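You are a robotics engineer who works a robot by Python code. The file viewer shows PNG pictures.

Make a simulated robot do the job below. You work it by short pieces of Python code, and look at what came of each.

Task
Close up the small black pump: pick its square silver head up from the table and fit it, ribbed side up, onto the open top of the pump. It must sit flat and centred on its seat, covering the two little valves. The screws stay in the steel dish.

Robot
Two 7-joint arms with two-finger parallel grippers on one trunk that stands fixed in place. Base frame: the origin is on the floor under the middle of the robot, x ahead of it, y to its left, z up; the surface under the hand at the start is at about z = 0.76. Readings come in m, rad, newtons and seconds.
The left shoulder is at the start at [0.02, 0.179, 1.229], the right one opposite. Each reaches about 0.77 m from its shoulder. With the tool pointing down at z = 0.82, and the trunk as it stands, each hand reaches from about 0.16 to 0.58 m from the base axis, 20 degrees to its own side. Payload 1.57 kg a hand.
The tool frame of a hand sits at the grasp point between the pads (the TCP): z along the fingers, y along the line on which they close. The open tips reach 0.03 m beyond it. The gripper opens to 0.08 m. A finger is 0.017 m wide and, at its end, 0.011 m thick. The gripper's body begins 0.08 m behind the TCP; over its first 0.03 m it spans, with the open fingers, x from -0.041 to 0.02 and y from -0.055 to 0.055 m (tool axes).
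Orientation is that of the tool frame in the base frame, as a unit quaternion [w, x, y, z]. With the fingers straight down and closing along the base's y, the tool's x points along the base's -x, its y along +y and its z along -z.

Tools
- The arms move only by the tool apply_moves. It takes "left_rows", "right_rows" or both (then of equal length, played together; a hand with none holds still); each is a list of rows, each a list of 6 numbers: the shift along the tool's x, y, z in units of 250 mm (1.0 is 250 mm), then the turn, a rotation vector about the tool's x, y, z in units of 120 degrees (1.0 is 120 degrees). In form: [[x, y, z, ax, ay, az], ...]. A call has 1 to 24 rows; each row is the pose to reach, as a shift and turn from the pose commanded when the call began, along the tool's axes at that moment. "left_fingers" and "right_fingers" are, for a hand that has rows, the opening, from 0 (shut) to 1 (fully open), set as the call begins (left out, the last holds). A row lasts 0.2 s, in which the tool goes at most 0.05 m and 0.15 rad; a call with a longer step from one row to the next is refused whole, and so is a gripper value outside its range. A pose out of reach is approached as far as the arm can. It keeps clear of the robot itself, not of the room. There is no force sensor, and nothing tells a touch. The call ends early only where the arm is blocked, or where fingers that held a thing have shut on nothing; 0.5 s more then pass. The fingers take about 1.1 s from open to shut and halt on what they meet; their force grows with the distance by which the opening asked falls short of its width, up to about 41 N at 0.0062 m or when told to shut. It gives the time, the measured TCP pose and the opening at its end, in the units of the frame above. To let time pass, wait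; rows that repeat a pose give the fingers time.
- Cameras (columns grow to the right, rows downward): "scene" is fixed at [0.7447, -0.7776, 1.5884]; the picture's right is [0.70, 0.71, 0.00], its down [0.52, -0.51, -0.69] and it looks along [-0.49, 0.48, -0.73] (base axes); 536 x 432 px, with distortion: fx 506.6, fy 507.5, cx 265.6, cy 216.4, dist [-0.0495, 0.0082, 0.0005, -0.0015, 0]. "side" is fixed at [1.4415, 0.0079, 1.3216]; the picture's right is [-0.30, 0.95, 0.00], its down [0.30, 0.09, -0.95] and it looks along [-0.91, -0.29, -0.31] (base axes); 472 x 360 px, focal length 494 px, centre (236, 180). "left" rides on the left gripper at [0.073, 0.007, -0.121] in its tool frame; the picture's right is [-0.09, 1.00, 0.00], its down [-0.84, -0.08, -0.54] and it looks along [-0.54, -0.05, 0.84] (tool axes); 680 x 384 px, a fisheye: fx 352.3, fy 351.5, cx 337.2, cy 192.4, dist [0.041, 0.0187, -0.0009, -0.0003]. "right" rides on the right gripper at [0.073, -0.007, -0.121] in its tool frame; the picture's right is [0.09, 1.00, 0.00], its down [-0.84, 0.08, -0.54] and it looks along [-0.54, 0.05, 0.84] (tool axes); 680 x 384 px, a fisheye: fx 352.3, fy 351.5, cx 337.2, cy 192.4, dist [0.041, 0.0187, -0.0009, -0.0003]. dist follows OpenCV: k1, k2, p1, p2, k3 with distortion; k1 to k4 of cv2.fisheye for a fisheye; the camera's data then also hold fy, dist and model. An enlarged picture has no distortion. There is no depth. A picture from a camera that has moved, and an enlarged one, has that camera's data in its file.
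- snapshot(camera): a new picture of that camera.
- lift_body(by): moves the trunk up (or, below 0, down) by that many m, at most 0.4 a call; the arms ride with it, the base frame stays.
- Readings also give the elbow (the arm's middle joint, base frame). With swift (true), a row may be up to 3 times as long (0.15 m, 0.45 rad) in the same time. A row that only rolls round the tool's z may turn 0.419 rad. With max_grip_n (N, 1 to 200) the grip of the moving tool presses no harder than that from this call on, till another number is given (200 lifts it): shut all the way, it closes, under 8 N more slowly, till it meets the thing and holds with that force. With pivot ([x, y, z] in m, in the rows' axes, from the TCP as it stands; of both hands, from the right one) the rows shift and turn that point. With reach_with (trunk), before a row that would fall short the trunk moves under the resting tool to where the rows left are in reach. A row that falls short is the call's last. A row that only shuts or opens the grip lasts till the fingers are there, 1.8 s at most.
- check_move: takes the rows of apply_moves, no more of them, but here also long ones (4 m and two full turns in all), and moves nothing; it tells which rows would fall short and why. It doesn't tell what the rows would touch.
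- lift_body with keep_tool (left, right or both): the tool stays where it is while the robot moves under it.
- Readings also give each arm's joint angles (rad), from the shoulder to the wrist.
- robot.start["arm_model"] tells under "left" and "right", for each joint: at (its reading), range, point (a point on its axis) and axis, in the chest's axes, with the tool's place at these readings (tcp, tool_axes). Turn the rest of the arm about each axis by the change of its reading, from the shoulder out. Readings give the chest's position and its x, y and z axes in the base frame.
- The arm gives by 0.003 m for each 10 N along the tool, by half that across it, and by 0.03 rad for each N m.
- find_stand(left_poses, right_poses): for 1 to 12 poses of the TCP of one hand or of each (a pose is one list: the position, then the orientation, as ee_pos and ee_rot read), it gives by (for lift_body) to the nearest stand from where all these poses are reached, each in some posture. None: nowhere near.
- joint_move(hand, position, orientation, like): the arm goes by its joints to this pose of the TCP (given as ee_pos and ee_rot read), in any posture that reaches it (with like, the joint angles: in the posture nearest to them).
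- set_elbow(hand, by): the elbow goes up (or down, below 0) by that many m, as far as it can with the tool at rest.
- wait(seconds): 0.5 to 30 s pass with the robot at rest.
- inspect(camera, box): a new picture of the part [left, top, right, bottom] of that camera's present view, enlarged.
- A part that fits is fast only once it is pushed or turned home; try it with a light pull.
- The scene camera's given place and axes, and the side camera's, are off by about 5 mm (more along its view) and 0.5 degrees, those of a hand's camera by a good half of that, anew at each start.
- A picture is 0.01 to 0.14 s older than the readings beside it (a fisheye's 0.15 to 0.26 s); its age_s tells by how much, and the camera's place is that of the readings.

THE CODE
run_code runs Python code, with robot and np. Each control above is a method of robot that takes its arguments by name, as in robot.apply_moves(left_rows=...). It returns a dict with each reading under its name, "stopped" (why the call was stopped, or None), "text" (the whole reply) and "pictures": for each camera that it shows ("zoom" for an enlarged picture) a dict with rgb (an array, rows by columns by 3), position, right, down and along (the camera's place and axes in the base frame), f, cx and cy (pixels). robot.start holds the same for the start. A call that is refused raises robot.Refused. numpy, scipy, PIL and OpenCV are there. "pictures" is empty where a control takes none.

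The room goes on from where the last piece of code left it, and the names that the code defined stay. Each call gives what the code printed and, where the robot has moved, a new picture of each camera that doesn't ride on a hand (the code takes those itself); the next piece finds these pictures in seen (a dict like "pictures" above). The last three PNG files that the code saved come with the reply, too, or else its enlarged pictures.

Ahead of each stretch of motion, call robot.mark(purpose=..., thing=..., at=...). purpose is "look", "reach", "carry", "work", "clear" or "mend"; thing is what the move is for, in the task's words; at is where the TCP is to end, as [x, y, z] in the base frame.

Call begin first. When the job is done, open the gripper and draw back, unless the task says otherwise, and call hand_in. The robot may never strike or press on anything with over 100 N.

Request:
begin()

```text
The code runs in /workdir/runs/start0.
time: 0.0
left_ee_pos: [0.3957, -0.0507, 1.1675]
left_ee_rot: [0.001, 0.0, 1.0, -0.001]
left_opening: 0.0801
left_joint angles: [1.682, 0.096, -1.19, 1.388, 1.614, -1.976, 1.321]
left_elbow: [0.3113, 0.1813, 1.2731]
right_ee_pos: [0.2984, -0.3643, 1.1123]
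right_ee_rot: [0.0, 0.0, 1.0, 0.0]
right_opening: 0.0798
right_joint angles: [0.03, 1.847, 0.11, 2.016, 1.88, -1.576, 0.457]
right_elbow: [0.0473, -0.4592, 1.3106]
trunk travel left (down, up): [-0.282, 0.288]
chest position: [-0.0002, 0.0001, 1.2286]
chest axes: [[1.0, -0.0004, 0.0], [0.0004, 1.0, 0.0], [0.0, 0.0, 1.0]]
at 0 s; pictures: scene, side
```

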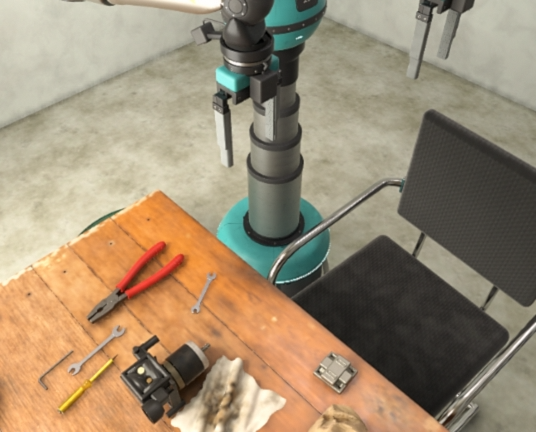

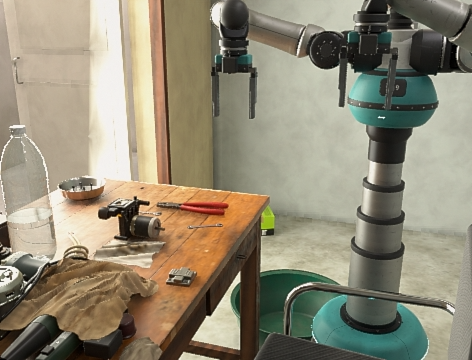

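```python
from PIL import Image
import cv2
print(robot.start.keys())
print(robot.start['arm_model'])
def save(p,name):
    Image.fromarray(p['rgb']).save(name)
a=robot.inspect(camera='scene',box=[110,325,220,432]); print(a['text']); save(a['pictures']['zoom'],'a.png')
b=robot.inspect(camera='scene',box=[300,340,372,405]); print(b['text']); save(b['pictures']['zoom'],'b.png')
c=robot.inspect(camera='side',box=[85,185,175,255]); print(c['text']); save(c['pictures']['zoom'],'c.png')
print({k:v for k,v in a['pictures']['zoom'].items() if k!='rgb'})
```

```text
dict_keys(['stopped', 'text', 'time', 'left_ee_pos', 'left_ee_rot', 'left_opening', 'left_joint angles', 'left_elbow', 'right_ee_pos', 'right_ee_rot', 'right_opening', 'right_joint angles', 'right_elbow', 'trunk travel left (down, up)', 'chest position', 'chest axes', 'pictures', 'arm_model'])
{'left': {'at': [1.68267, 0.09599, -1.18979, 1.38684, 1.61426, -1.97519, 1.32104], 'range': [[-1.15192, 2.96706], [-0.40143, 2.56563], [-2.56563, 2.56563], [0.03491, 2.51327], [-2.86234, 2.86234], [-2.00713, 2.00713], [-3.00197, 3.00197]], 'point': [[0.02, 0.1132, 0.0], [0.02, 0.1792, 0.0], [0.1064, 0.1876, 0.0097], [0.3094, 0.181, 0.0431], [0.3562, 0.1118, 0.0781], [0.3977, -0.0511, 0.15], [0.3977, -0.0511, 0.095]], 'axis': [[0.0, -1.0, 0.0], [-0.1117, 0.0, 0.9937], [-0.9892, -0.0958, -0.1112], [0.1391, -0.3702, -0.9185], [-0.227, 0.8909, -0.3935], [-0.9691, -0.2468, 0.0001], [0.0001, 0.0, 1.0]], 'slides': [False, False, False, False, False, False, False], 'tcp': [0.3977, -0.0511, -0.06], 'tool_axes': [[-1.0, 0.0004, 0.0001], [0.0004, 1.0, 0.0], [-0.0001, 0.0, -1.0]]}, 'right': {'at': [0.0288, 1.84656, 0.11065, 2.01516, 1.8792, -1.57551, 0.45693], 'range': [[-1.15192, 2.96706], [-0.40143, 2.56563], [-2.56563, 2.56563], [0.03491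, 2.51327], [-2.86234, 2.86234], [-2.00713, 2.00713], [-3.00197, 3.00197]], 'point': [[0.02, -0.1132, 0.0], [0.02, -0.1792, 0.0], [0.0193, -0.2633, 0.0238], [0.0458, -0.4586, 0.0831], [0.1348, -0.4449, 0.0921], [0.2989, -0.3643, 0.0929], [0.2989, -0.3643, 0.0379]], 'axis': [[0.0, -1.0, 0.0], [-0.9996, 0.0, -0.0288], [-0.0079, -0.9622, 0.2721], [-0.138, 0.2705, 0.9528], [0.8976, 0.4408, 0.0048], [0.4409, -0.8976, 0.0001], [0.0, -0.0001, -1.0]], 'slides': [False, False, False, False, False, False, False], 'tcp': [0.2989, -0.3643, -0.1171], 'tool_axes': [[-1.0, 0.0005, 0.0], [0.0005, 1.0, -0.0001], [0.0, -0.0001, -1.0]]}}
3.98 times; it has an f, cx and cy of its own
6.56 times; it has an f, cx and cy of its own
5.14 times; it has an f, cx and cy of its own
{'position': array([ 0.7447, -0.7776,  1.5884]), 'right': array([0.7024, 0.7118, 0.    ]), 'down': array([ 0.5183, -0.5114, -0.6855]), 'along': array([-0.4879,  0.4815, -0.7281]), 'f': 2015.4, 'cx': 671.6, 'cy': -432.3, 'age_s': 0.047}
at 0 s; pictures: a.png, b.png, c.png
```

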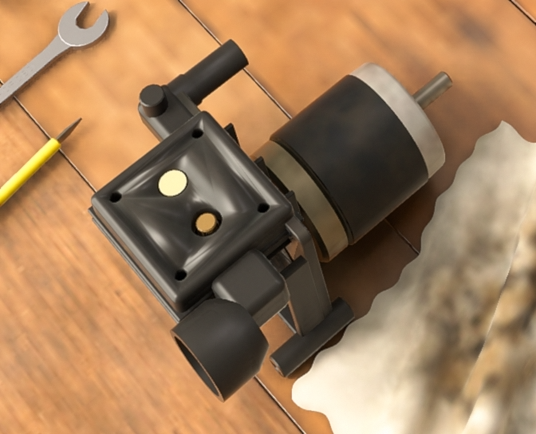

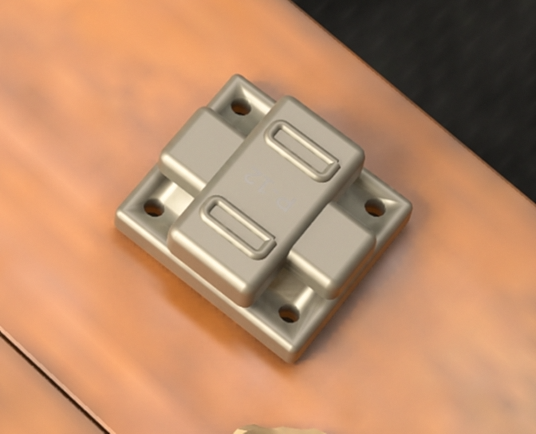

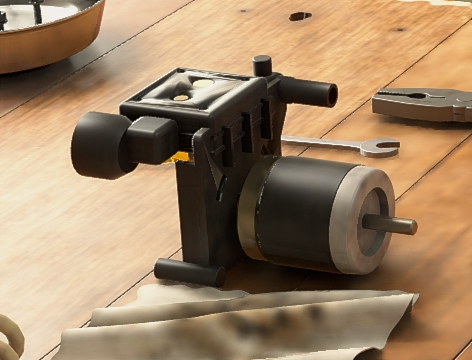

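```python
Z={}
Z['sc_p']=robot.inspect(camera='scene',box=[115,345,180,405])['pictures']['zoom']
Z['sc_h']=b['pictures']['zoom']
Z['si_p']=robot.inspect(camera='side',box=[95,190,150,230])['pictures']['zoom']
Z['si_h']=robot.inspect(camera='side',box=[158,258,206,294])['pictures']['zoom']
def up(p,name,s=2):
    im=Image.fromarray(p['rgb']); im=im.resize((im.width*s,im.height*s),Image.LANCZOS); im.save(name)
up(Z['sc_p'],'a.png');up(Z['si_p'],'b.png');up(Z['si_h'],'c.png')
for k,p in Z.items(): print(k,{k:v for k,v in p.items() if k!='rgb'})
```

```text
sc_p {'position': array([ 0.7447, -0.7776,  1.5884]), 'right': array([0.7024, 0.7118, 0.    ]), 'down': array([ 0.5183, -0.5114, -0.6855]), 'along': array([-0.4879,  0.4815, -0.7281]), 'f': 3592.8, 'cx': 1111.0, 'cy': -913.9, 'age_s': 0.047}
sc_h {'position': array([ 0.7447, -0.7776,  1.5884]), 'right': array([0.7024, 0.7118, 0.    ]), 'down': array([ 0.5183, -0.5114, -0.6855]), 'along': array([-0.4879,  0.4815, -0.7281]), 'f': 3321.9, 'cx': -197.9, 'cy': -811.8, 'age_s': 0.047}
si_p {'position': array([1.4415, 0.0079, 1.3216]), 'right': array([-0.3015,  0.9535,  0.    ]), 'down': array([ 0.2997,  0.0947, -0.9493]), 'along': array([-0.9052, -0.2862, -0.3143]), 'f': 4244.1, 'cx': 1210.0, 'cy': -77.5, 'age_s': 0.027}
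si_h {'position': array([1.4415, 0.0079, 1.3216]), 'right': array([-0.3015,  0.9535,  0.    ]), 'down': array([ 0.2997,  0.0947, -0.9493]), 'along': array([-0.9052, -0.2862, -0.3143]), 'f': 4863.0, 'cx': 767.0, 'cy': -764.0, 'age_s': 0.027}
at 0 s; pictures: a.png, b.png, c.png
```

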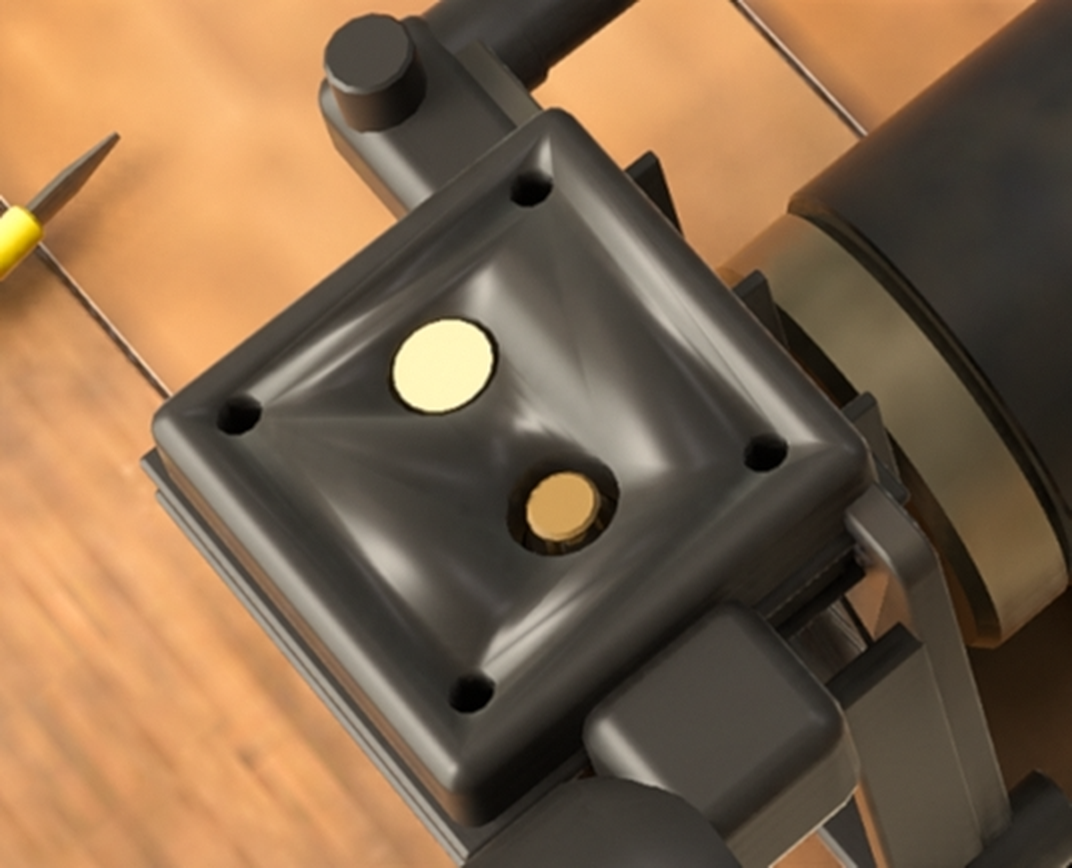

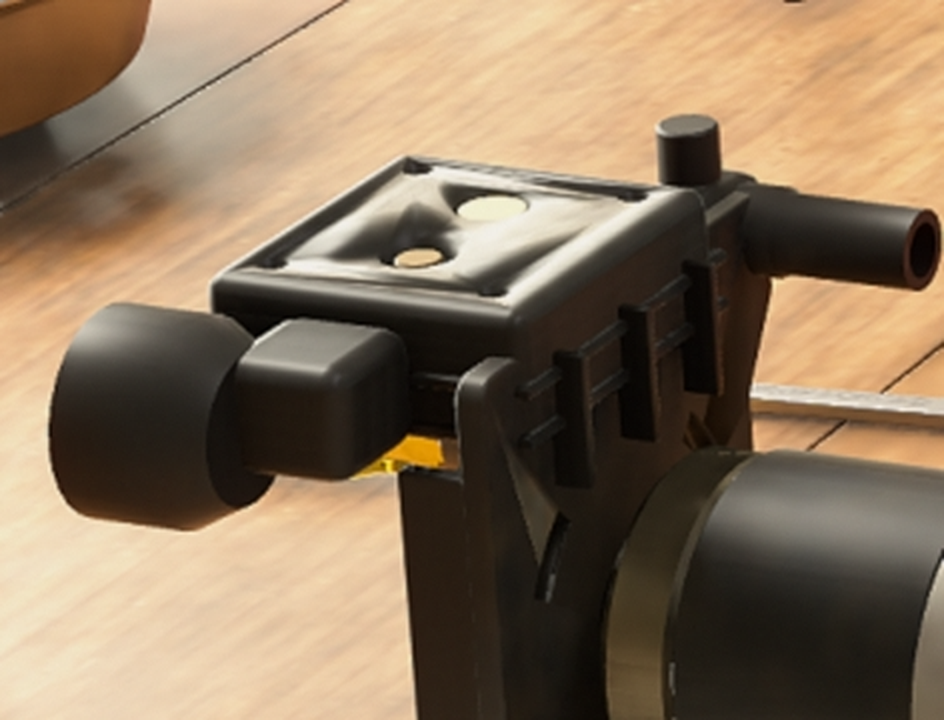

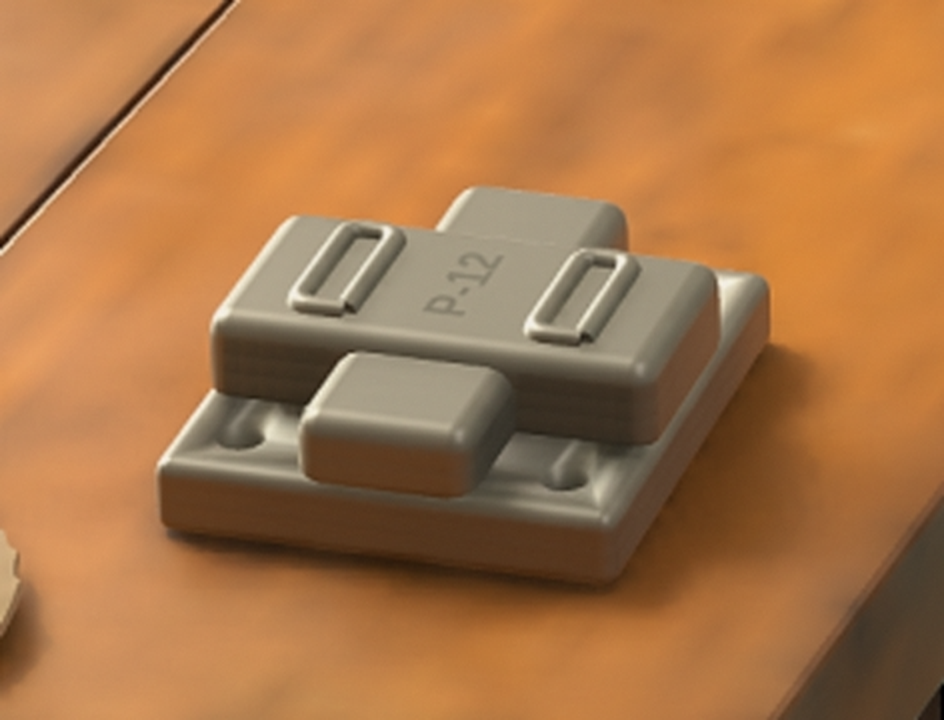

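```python
L0=robot.snapshot(camera='left')['pictures']['left']; R0=robot.snapshot(camera='right')['pictures']['right']
up(L0,'a.png');up(R0,'b.png');up(Z['sc_h'],'c.png')
for p in (L0,R0): print({k:v for k,v in p.items() if k!='rgb'})
```

```text
{'position': array([ 0.3246, -0.0438,  1.2905]), 'right': array([9.220e-02, 9.958e-01, 4.000e-04]), 'down': array([ 0.8369, -0.0778,  0.5419]), 'along': array([ 0.5396, -0.0496, -0.8405]), 'f': 352.3, 'cx': 337.2, 'cy': 192.4, 'fy': 351.5, 'dist': array([ 0.041 ,  0.0187, -0.0009, -0.0003]), 'model': 'fisheye', 'age_s': 0.2}
{'position': array([ 0.2259, -0.371 ,  1.2338]), 'right': array([-0.0899,  0.9959,  0.0012]), 'down': array([0.8367, 0.0748, 0.5426]), 'along': array([ 0.5404,  0.0498, -0.84  ]), 'f': 352.3, 'cx': 337.2, 'cy': 192.4, 'fy': 351.5, 'dist': array([ 0.041 ,  0.0187, -0.0009, -0.0003]), 'model': 'fisheye', 'age_s': 0.237}
at 0 s; pictures: a.png, b.png, c.png
```

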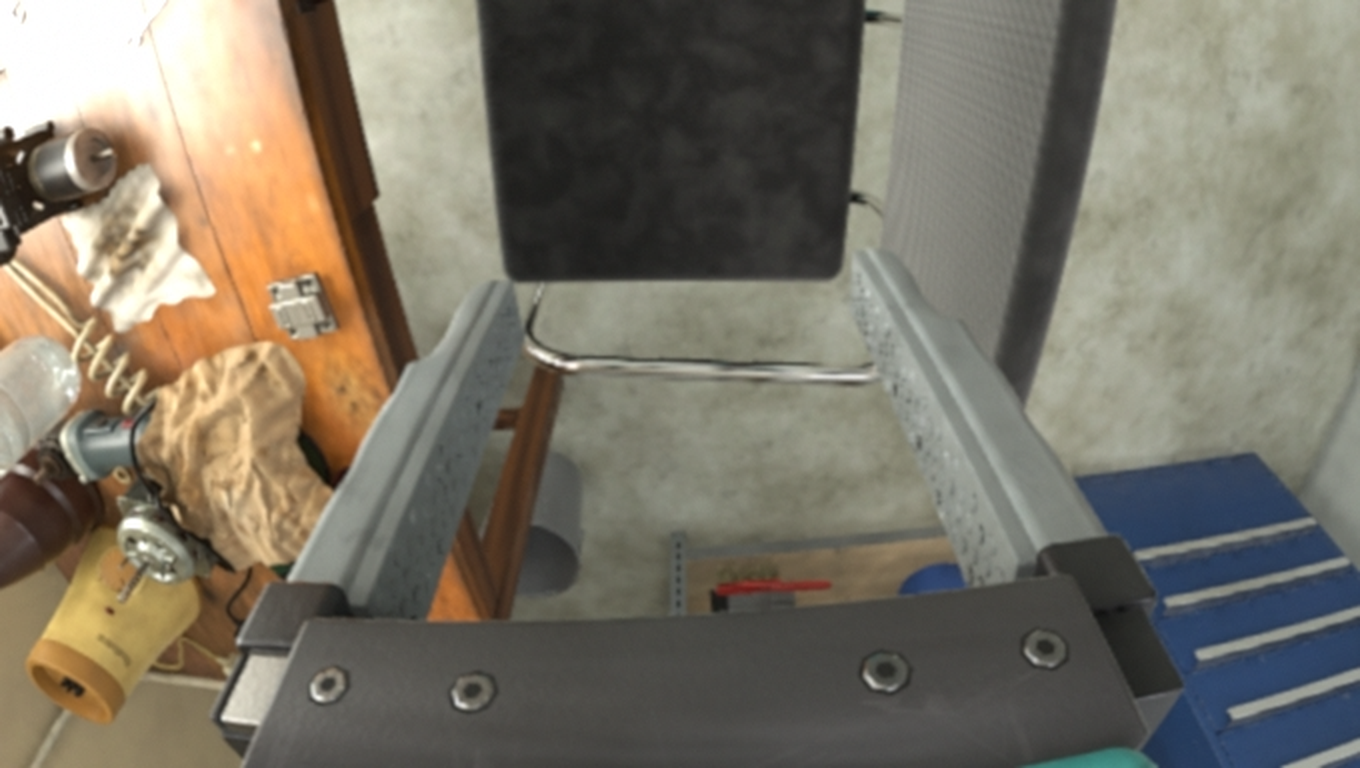

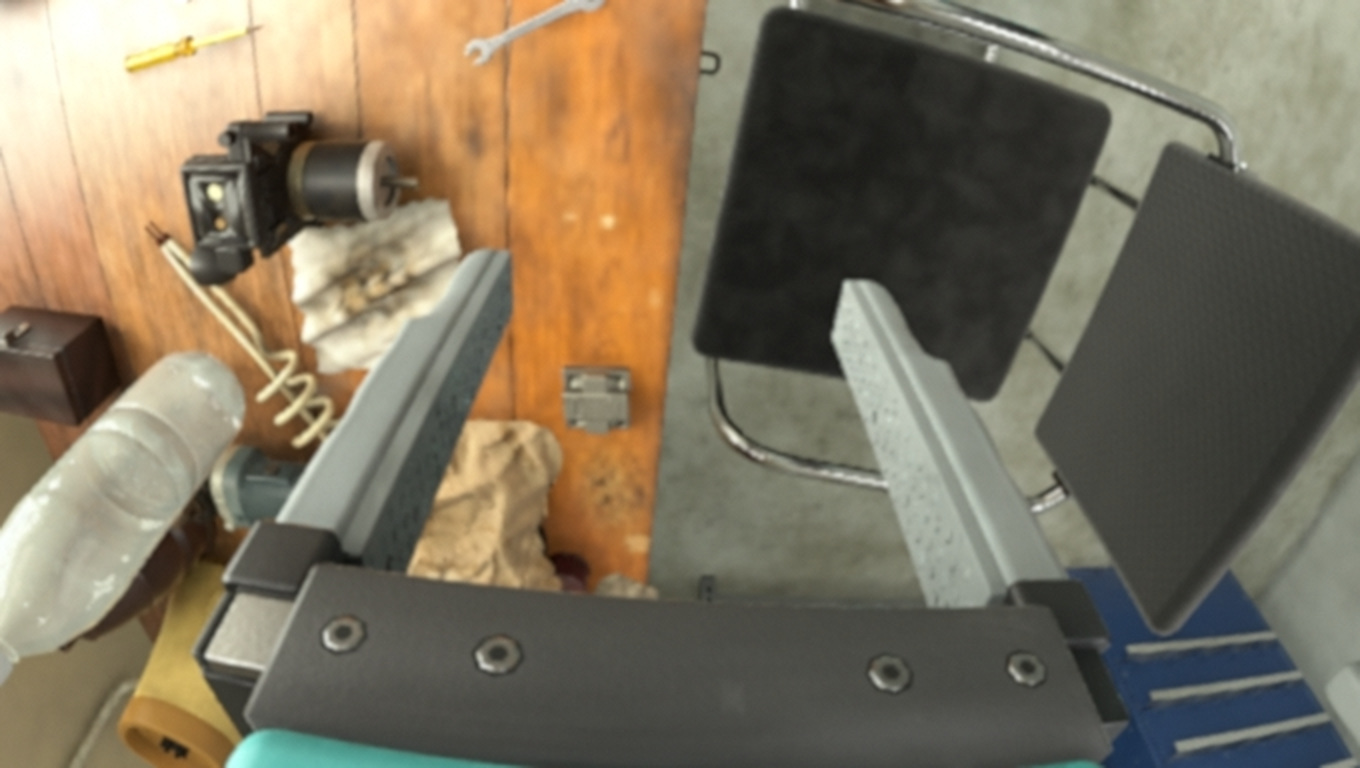

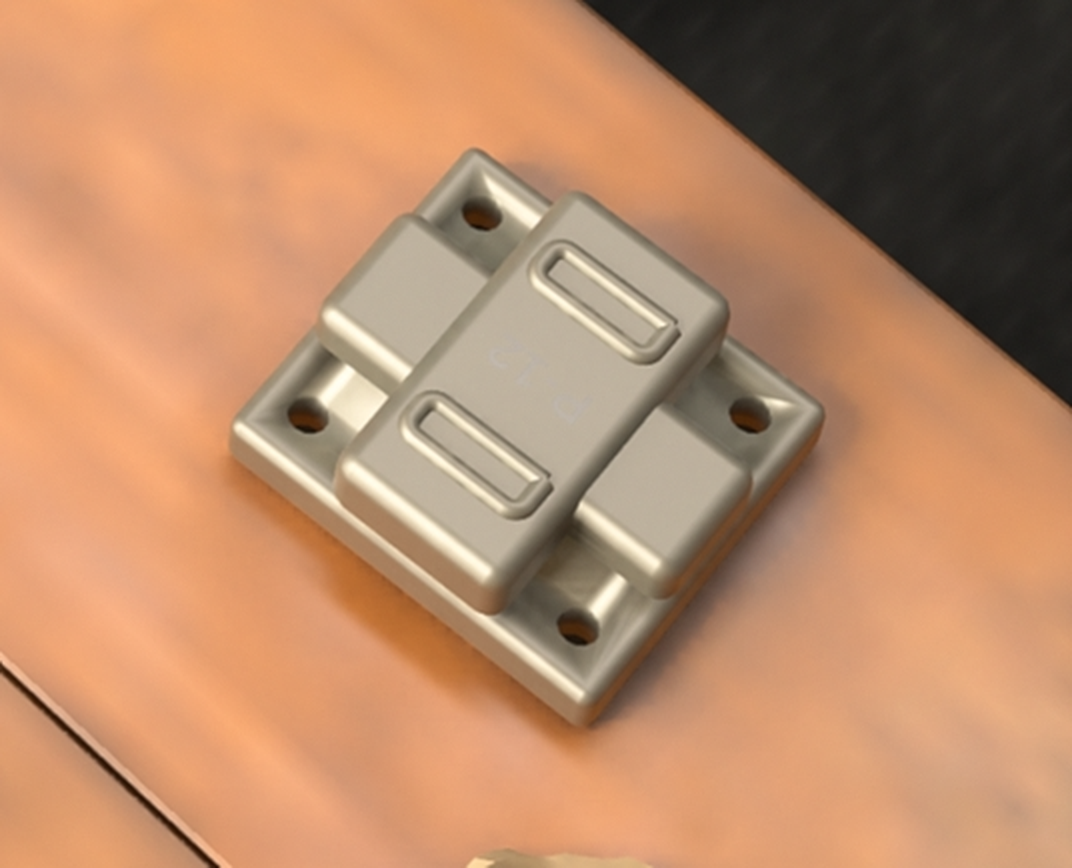

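```python
Z['r_p']=robot.inspect(camera='right',box=[80,68,140,138])['pictures']['zoom']
Z['r_h']=robot.inspect(camera='right',box=[270,175,326,225])['pictures']['zoom']
Z['l_h']=robot.inspect(camera='left',box=[125,130,180,178])['pictures']['zoom']
up(Z['r_p'],'a.png');up(Z['r_h'],'b.png');up(Z['l_h'],'c.png')
for k in ['r_p','r_h','l_h']: print(k,Z[k]['rgb'].shape,{k:v for k,v in Z[k].items() if k!='rgb'})
```

```text
r_p (680, 680, 3) {'position': array([ 0.2259, -0.371 ,  1.2338]), 'right': array([-0.0899,  0.9959,  0.0012]), 'down': array([0.8367, 0.0748, 0.5426]), 'along': array([ 0.5404,  0.0498, -0.84  ]), 'f': 2427.5, 'cx': 2186.3, 'cy': 1077.9, 'age_s': 0.237}
r_h (680, 680, 3) {'position': array([ 0.2259, -0.371 ,  1.2338]), 'right': array([-0.0899,  0.9959,  0.0012]), 'down': array([0.8367, 0.0748, 0.5426]), 'along': array([ 0.5404,  0.0498, -0.84  ]), 'f': 2536.7, 'cx': 625.5, 'cy': 284.3, 'age_s': 0.237}
l_h (680, 680, 3) {'position': array([ 0.3246, -0.0438,  1.2905]), 'right': array([9.220e-02, 9.958e-01, 4.000e-04]), 'down': array([ 0.8369, -0.0778,  0.5419]), 'along': array([ 0.5396, -0.0496, -0.8405]), 'f': 2536.7, 'cx': 1803.6, 'cy': 649.3, 'age_s': 0.2}
at 0 s; pictures: a.png, b.png, c.png
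```

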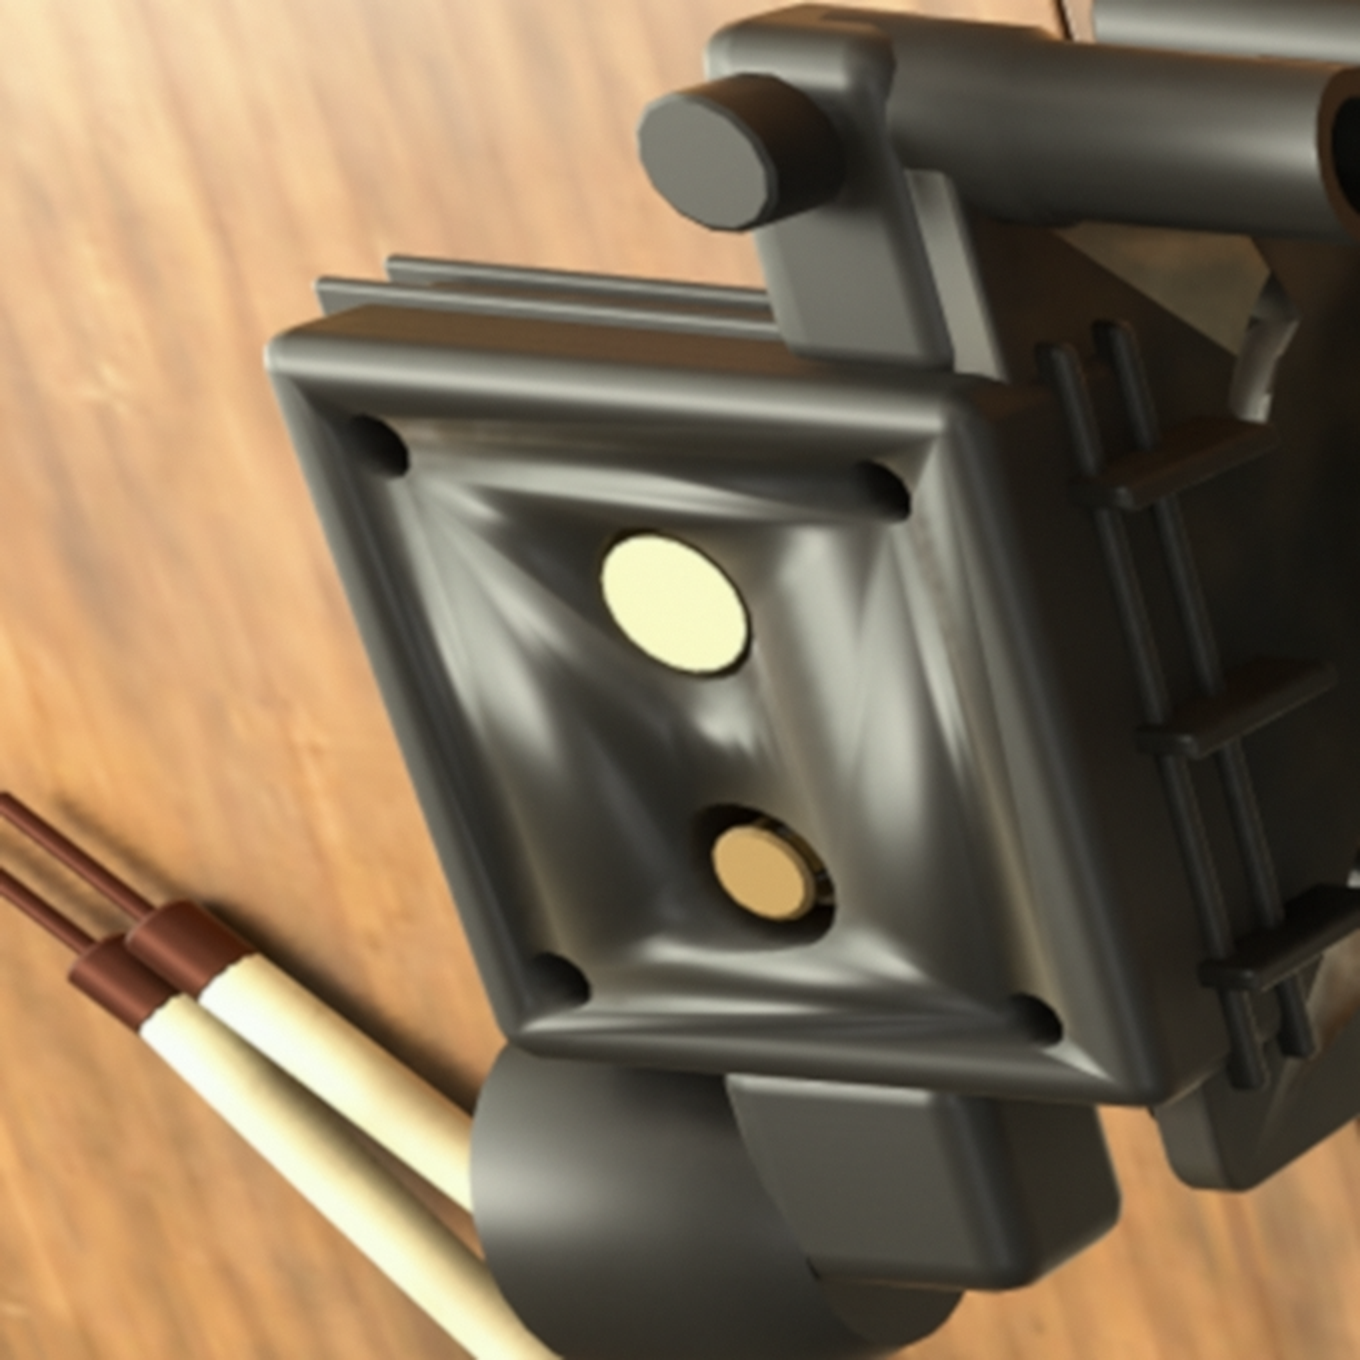

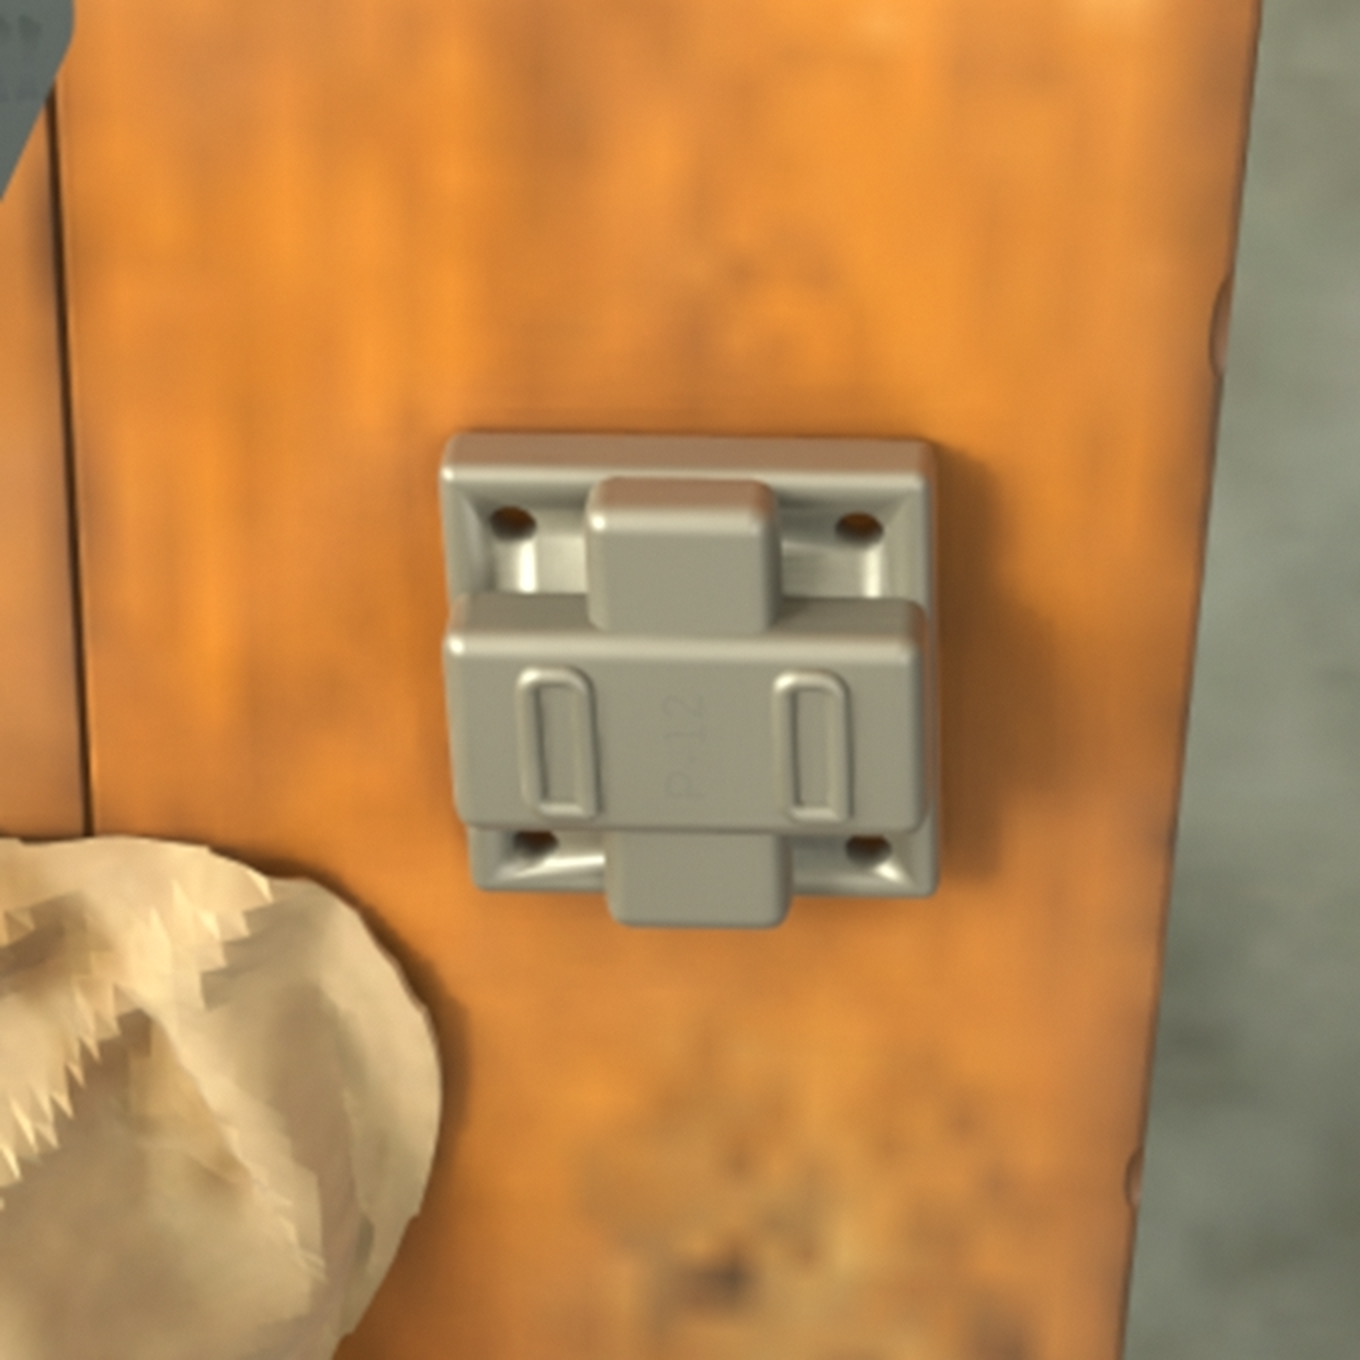

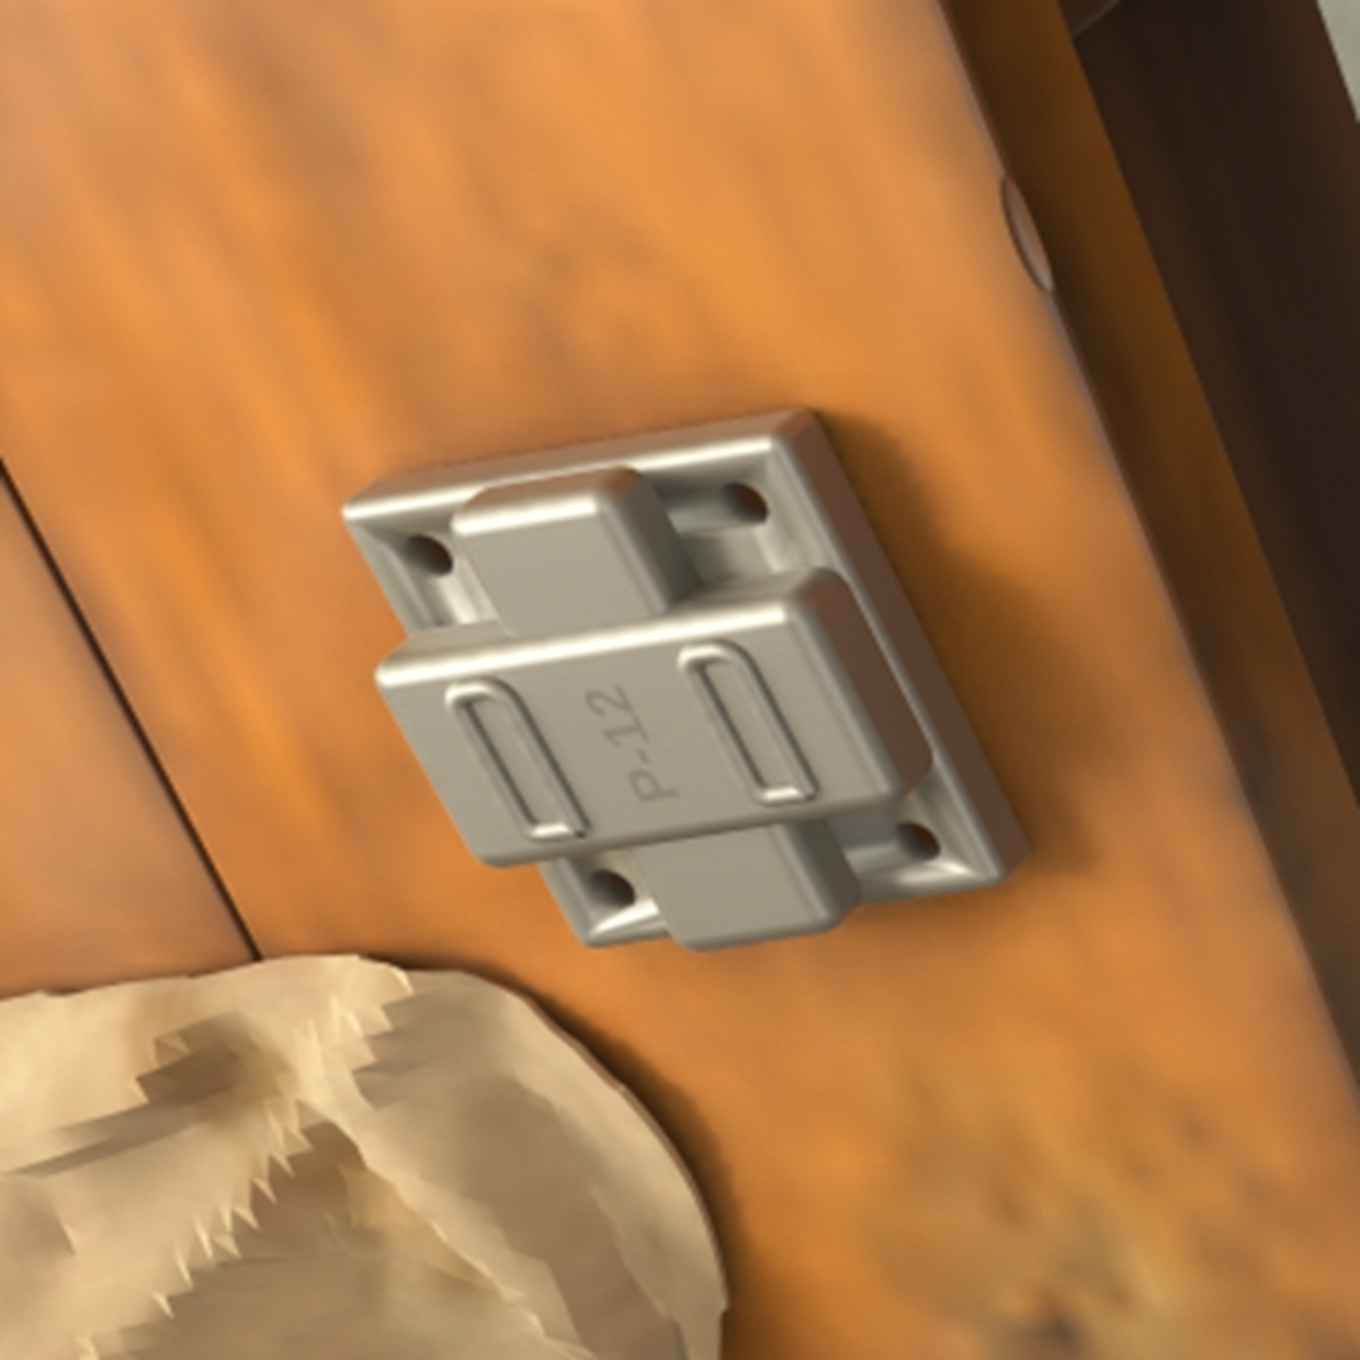

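```python
from scipy.spatial.transform import Rotation as Rot
from scipy.optimize import least_squares
np.set_printoptions(precision=4,suppress=True,linewidth=150)
def axes(p):
    M=np.array([p['right'],p['down'],p['along']]).T
    U,_,V=np.linalg.svd(M); return U@V
def ray(p,uv,s=2):
    u=(uv[0]+.5)/s-.5; v=(uv[1]+.5)/s-.5
    d=axes(p)@np.array([(u-p['cx'])/p['f'],(v-p['cy'])/p['f'],1]); return np.array(p['position']),d/np.linalg.norm(d)
def tri(rays):
    A=np.zeros((3,3));B=np.zeros(3)
    for o,d in rays:
        P=np.eye(3)-np.outer(d,d);A+=P;B+=P@o
    X=np.linalg.solve(A,B)
    return X,[round(1000*np.linalg.norm(np.cross(X-o,d)),1) for o,d in rays]
obs={'r_h':dict(h0=(513,523),h1=(859,528),h2=(868,850),h3=(536,843)),
'l_h':dict(h0=(428,555),h1=(745,502),h2=(917,842),h3=(613,888)),
'sc_h':dict(h0=(306,415),h1=(481,214),h2=(749,415),h3=(578,628)),
'si_h':dict(h3=(240,433),h2=(568,473)),
'r_p':dict(p0=(380,447),p1=(881,491),p2=(1032,1019),p3=(560,980),v0=(675,603),v1=(762,872),k=(703,161)),
'sc_p':dict(p0=(239,415),p1=(531,188),p2=(765,452),p3=(471,692),v0=(443,366),v1=(561,506),k=(368,54)),
'si_p':dict(p0=(415,169),p1=(632,196),p2=(491,290),p3=(270,263),v0=(492,208),v1=(418,257),k=(688,125))}
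P={}
for n in ['h0','h1','h2','h3','p0','p1','p2','p3','v0','v1','k']:
    X,e=tri([ray(Z[k],o[n]) for k,o in obs.items() if n in o]);P[n]=X;print(n,X,e)
for t in 'hp':
    Q=np.array([P[t+str(i)] for i in range(4)]);print(t,Q.mean(0),[ (round(np.linalg.norm(Q[(i+1)%4]-Q[i]),4),round(np.degrees(np.arctan2(*(Q[(i+1)%4]-Q[i])[[1,0]])),1)) for i in range(4)])
```

```text
h0 [ 0.5261 -0.4243  0.7664] [np.float64(1.5), np.float64(4.4), np.float64(5.5)]
h1 [ 0.5233 -0.3862  0.7666] [np.float64(1.4), np.float64(4.3), np.float64(5.0)]
h2 [ 0.5651 -0.3827  0.7696] [np.float64(0.9), np.float64(5.2), np.float64(4.8), np.float64(2.7)]
h3 [ 0.5679 -0.4208  0.7692] [np.float64(0.6), np.float64(5.4), np.float64(5.1), np.float64(2.9)]
p0 [ 0.341  -0.6734  0.8505] [np.float64(7.1), np.float64(6.9), np.float64(2.3)]
p1 [ 0.3409 -0.6352  0.8507] [np.float64(6.6), np.float64(6.6), np.float64(2.1)]
p2 [ 0.3837 -0.6355  0.8506] [np.float64(6.3), np.float64(6.2), np.float64(2.1)]
p3 [ 0.3838 -0.6736  0.8503] [np.float64(6.8), np.float64(6.5), np.float64(2.3)]
v0 [ 0.3513 -0.6543  0.8501] [np.float64(6.7), np.float64(6.7), np.float64(2.3)]
v1 [ 0.3731 -0.6545  0.8498] [np.float64(6.6), np.float64(6.6), np.float64(2.3)]
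k [ 0.3164 -0.6391  0.8536] [np.float64(6.6), np.float64(6.8), np.float64(2.4)]
h [ 0.5456 -0.4035  0.7679] [(np.float64(0.0382), np.float64(94.2)), (np.float64(0.0421), np.float64(4.8)), (np.float64(0.0382), np.float64(-85.8)), (np.float64(0.0421), np.float64(-175.2))]
p [ 0.3623 -0.6544  0.8505] [(np.float64(0.0382), np.float64(90.1)), (np.float64(0.0428), np.float64(-0.3)), (np.float64(0.0382), np.float64(-89.9)), (np.float64(0.0428), np.float64(179.7))]
at 0 s; pictures: none, as the robot has not moved
```

```python
def Rt(tilt,yaw):
    R0_=np.array([[-1,0,0],[0,1,0],[0,0,-1.]])
    return Rot.from_euler('z',yaw,degrees=True).as_matrix()@Rot.from_euler('y',-tilt,degrees=True).as_matrix()@R0_
def quat(R):
    q=Rot.from_matrix(R).as_quat(); return [float(q[3]),*map(float,q[:3])]
def Rq(q): return Rot.from_quat([q[1],q[2],q[3],q[0]]).as_matrix()
print(Rt(25,0))
for t in [0,10,15,20,25,30]:
    poses=[]
    for c,yaw in [((0.5456,-0.4035,0.768),4.5),((0.5456,-0.4035,0.88),4.5),((0.3623,-0.6544,0.90),0),((0.3623,-0.6544,0.858),0)]:
        R=Rt(t,yaw);poses.append([*map(float,np.array(c)-0.027*R[:,2]),*quat(R)])
    try: print(t,robot.find_stand(right_poses=poses)['text'])
    except Exception as e: print(t,e)
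def hit(p,uv,z,s=2):
    o,d=ray(p,uv,s);return o+d*(z-o[2])/d[2]
# head outline from right cam
for n,uv,z in [('h0',(513,523),.768),('h1',(859,528),.768),('h2',(868,850),.768),('h3',(536,843),.768),('L',(441,480),.767),('R',(937,480),.762),('far',(550,892),.767),('nearbot',(690,434),.760),('blkL',(446,660),.777),('blkR',(927,640),.772)]:
    print(n,hit(Z['r_h'],uv,z))
```

```text
[[-0.9063  0.      0.4226]
 [ 0.      1.      0.    ]
 [-0.4226  0.     -0.9063]]
0 by: None
10 by: None
15 by: None
20 by: None
25 by: None
30 by: -0.2
h0 [ 0.5267 -0.4238  0.768 ]
h1 [ 0.524  -0.3864  0.768 ]
h2 [ 0.5672 -0.3833  0.768 ]
h3 [ 0.5695 -0.4208  0.768 ]
L [ 0.5226 -0.4318  0.767 ]
R [ 0.5209 -0.3784  0.762 ]
far [ 0.577  -0.4192  0.767 ]
nearbot [ 0.5186 -0.4056  0.76  ]
blkL [ 0.5392 -0.4299  0.777 ]
blkR [ 0.5353 -0.3781  0.772 ]
at 0 s; pictures: scene, side
```

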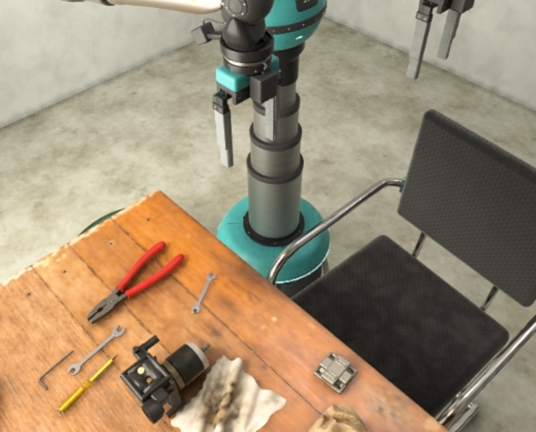

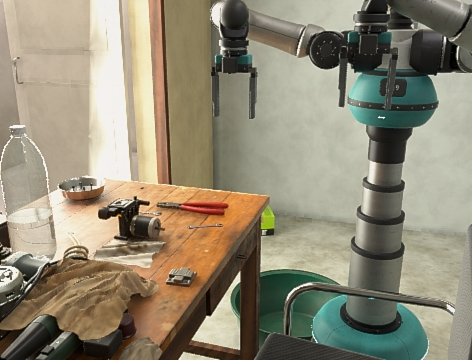

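```python
for base in [0,-90]:
  for t in [15,20,22,25,28,30,35,40]:
    out=[]
    for c,yaw in [((0.5456,-0.4035,0.768),4.5),((0.3623,-0.6544,0.858),0)]:
        R=Rt(t,yaw+base);tcp=np.array(c)-0.027*R[:,2]
        w=tcp-0.21*R[:,2]
        out.append((robot.find_stand(right_poses=[[*map(float,tcp),*quat(R)]])['text'],round(float(np.hypot(w[0]-.02,w[1]+.1792)),3),round(float(w[2]),3)))
    print(base,t,out)
```

```text
0 15 [('by: -0.2', 0.518, 0.997), ('by: None', 0.552, 1.087)]
0 20 [('by: -0.2', 0.501, 0.991), ('by: None', 0.542, 1.081)]
0 22 [('by: -0.2', 0.495, 0.988), ('by: None', 0.539, 1.078)]
0 25 [('by: -0.2', 0.485, 0.983), ('by: None', 0.533, 1.073)]
0 28 [('by: -0.2', 0.476, 0.977), ('by: -0.1', 0.528, 1.067)]
0 30 [('by: -0.2', 0.47, 0.973), ('by: -0.1', 0.525, 1.063)]
0 35 [('by: -0.2', 0.455, 0.962), ('by: -0.2', 0.518, 1.052)]
0 40 [('by: -0.2', 0.442, 0.95), ('by: -0.2', 0.512, 1.04)]
-90 15 [('by: None', 0.546, 0.997), ('by: None', 0.537, 1.087)]
-90 20 [('by: None', 0.539, 0.991), ('by: -0.1', 0.522, 1.081)]
-90 22 [('by: None', 0.536, 0.988), ('by: -0.1', 0.516, 1.078)]
-90 25 [('by: -0.2', 0.532, 0.983), ('by: -0.1', 0.508, 1.073)]
-90 28 [('by: -0.2', 0.529, 0.977), ('by: -0.1', 0.5, 1.067)]
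-90 30 [('by: -0.2', 0.527, 0.973), ('by: -0.1', 0.494, 1.063)]
-90 35 [('by: -0.2', 0.523, 0.962), ('by: -0.2', 0.482, 1.052)]
-90 40 [('by: -0.2', 0.519, 0.95), ('by: -0.2', 0.471, 1.04)]
at 0 s; pictures: scene, side
```

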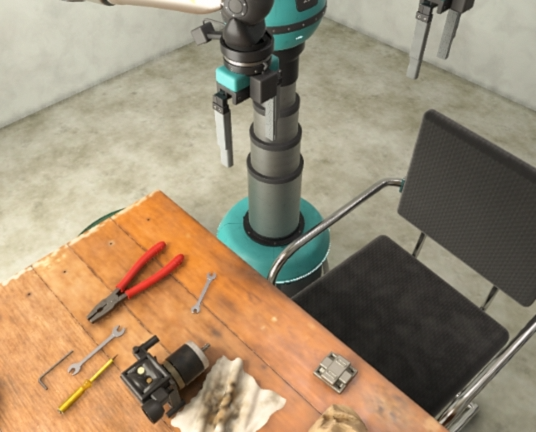

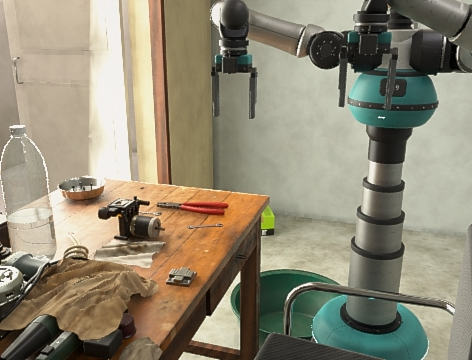

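```python
Z['sc_f']=robot.inspect(camera='scene',box=[205,100,290,172])['pictures']['zoom']
Z['si_f']=robot.inspect(camera='side',box=[200,70,270,125])['pictures']['zoom']
Z['r_f']=robot.inspect(camera='right',box=[195,90,485,260])['pictures']['zoom']
up(Z['sc_f'],'a.png');up(Z['si_f'],'b.png');up(Z['r_f'],'c.png')
for k in ['sc_f','si_f','r_f']: print(k,Z[k]['rgb'].shape,{k:v for k,v in Z[k].items() if k!='rgb'})
```

```text
sc_f (434, 536, 3) {'position': array([ 0.7447, -0.7776,  1.5884]), 'right': array([0.7024, 0.7118, 0.    ]), 'down': array([ 0.5183, -0.5114, -0.6855]), 'along': array([-0.4879,  0.4815, -0.7281]), 'f': 3042.9, 'cx': 376.8, 'cy': 700.0, 'age_s': 0.047}
si_f (360, 472, 3) {'position': array([1.4415, 0.0079, 1.3216]), 'right': array([-0.3015,  0.9535,  0.    ]), 'down': array([ 0.2997,  0.0947, -0.9493]), 'along': array([-0.9052, -0.2862, -0.3143]), 'f': 3237.0, 'cx': 242.5, 'cy': 720.0, 'age_s': 0.027}
r_f (680, 680, 3) {'position': array([ 0.2259, -0.371 ,  1.2338]), 'right': array([-0.0899,  0.9959,  0.0012]), 'down': array([0.8367, 0.0748, 0.5426]), 'along': array([ 0.5404,  0.0498, -0.84  ]), 'f': 765.2, 'cx': 332.5, 'cy': 381.9, 'age_s': 0.237}
at 0 s; pictures: a.png, b.png, c.png
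```

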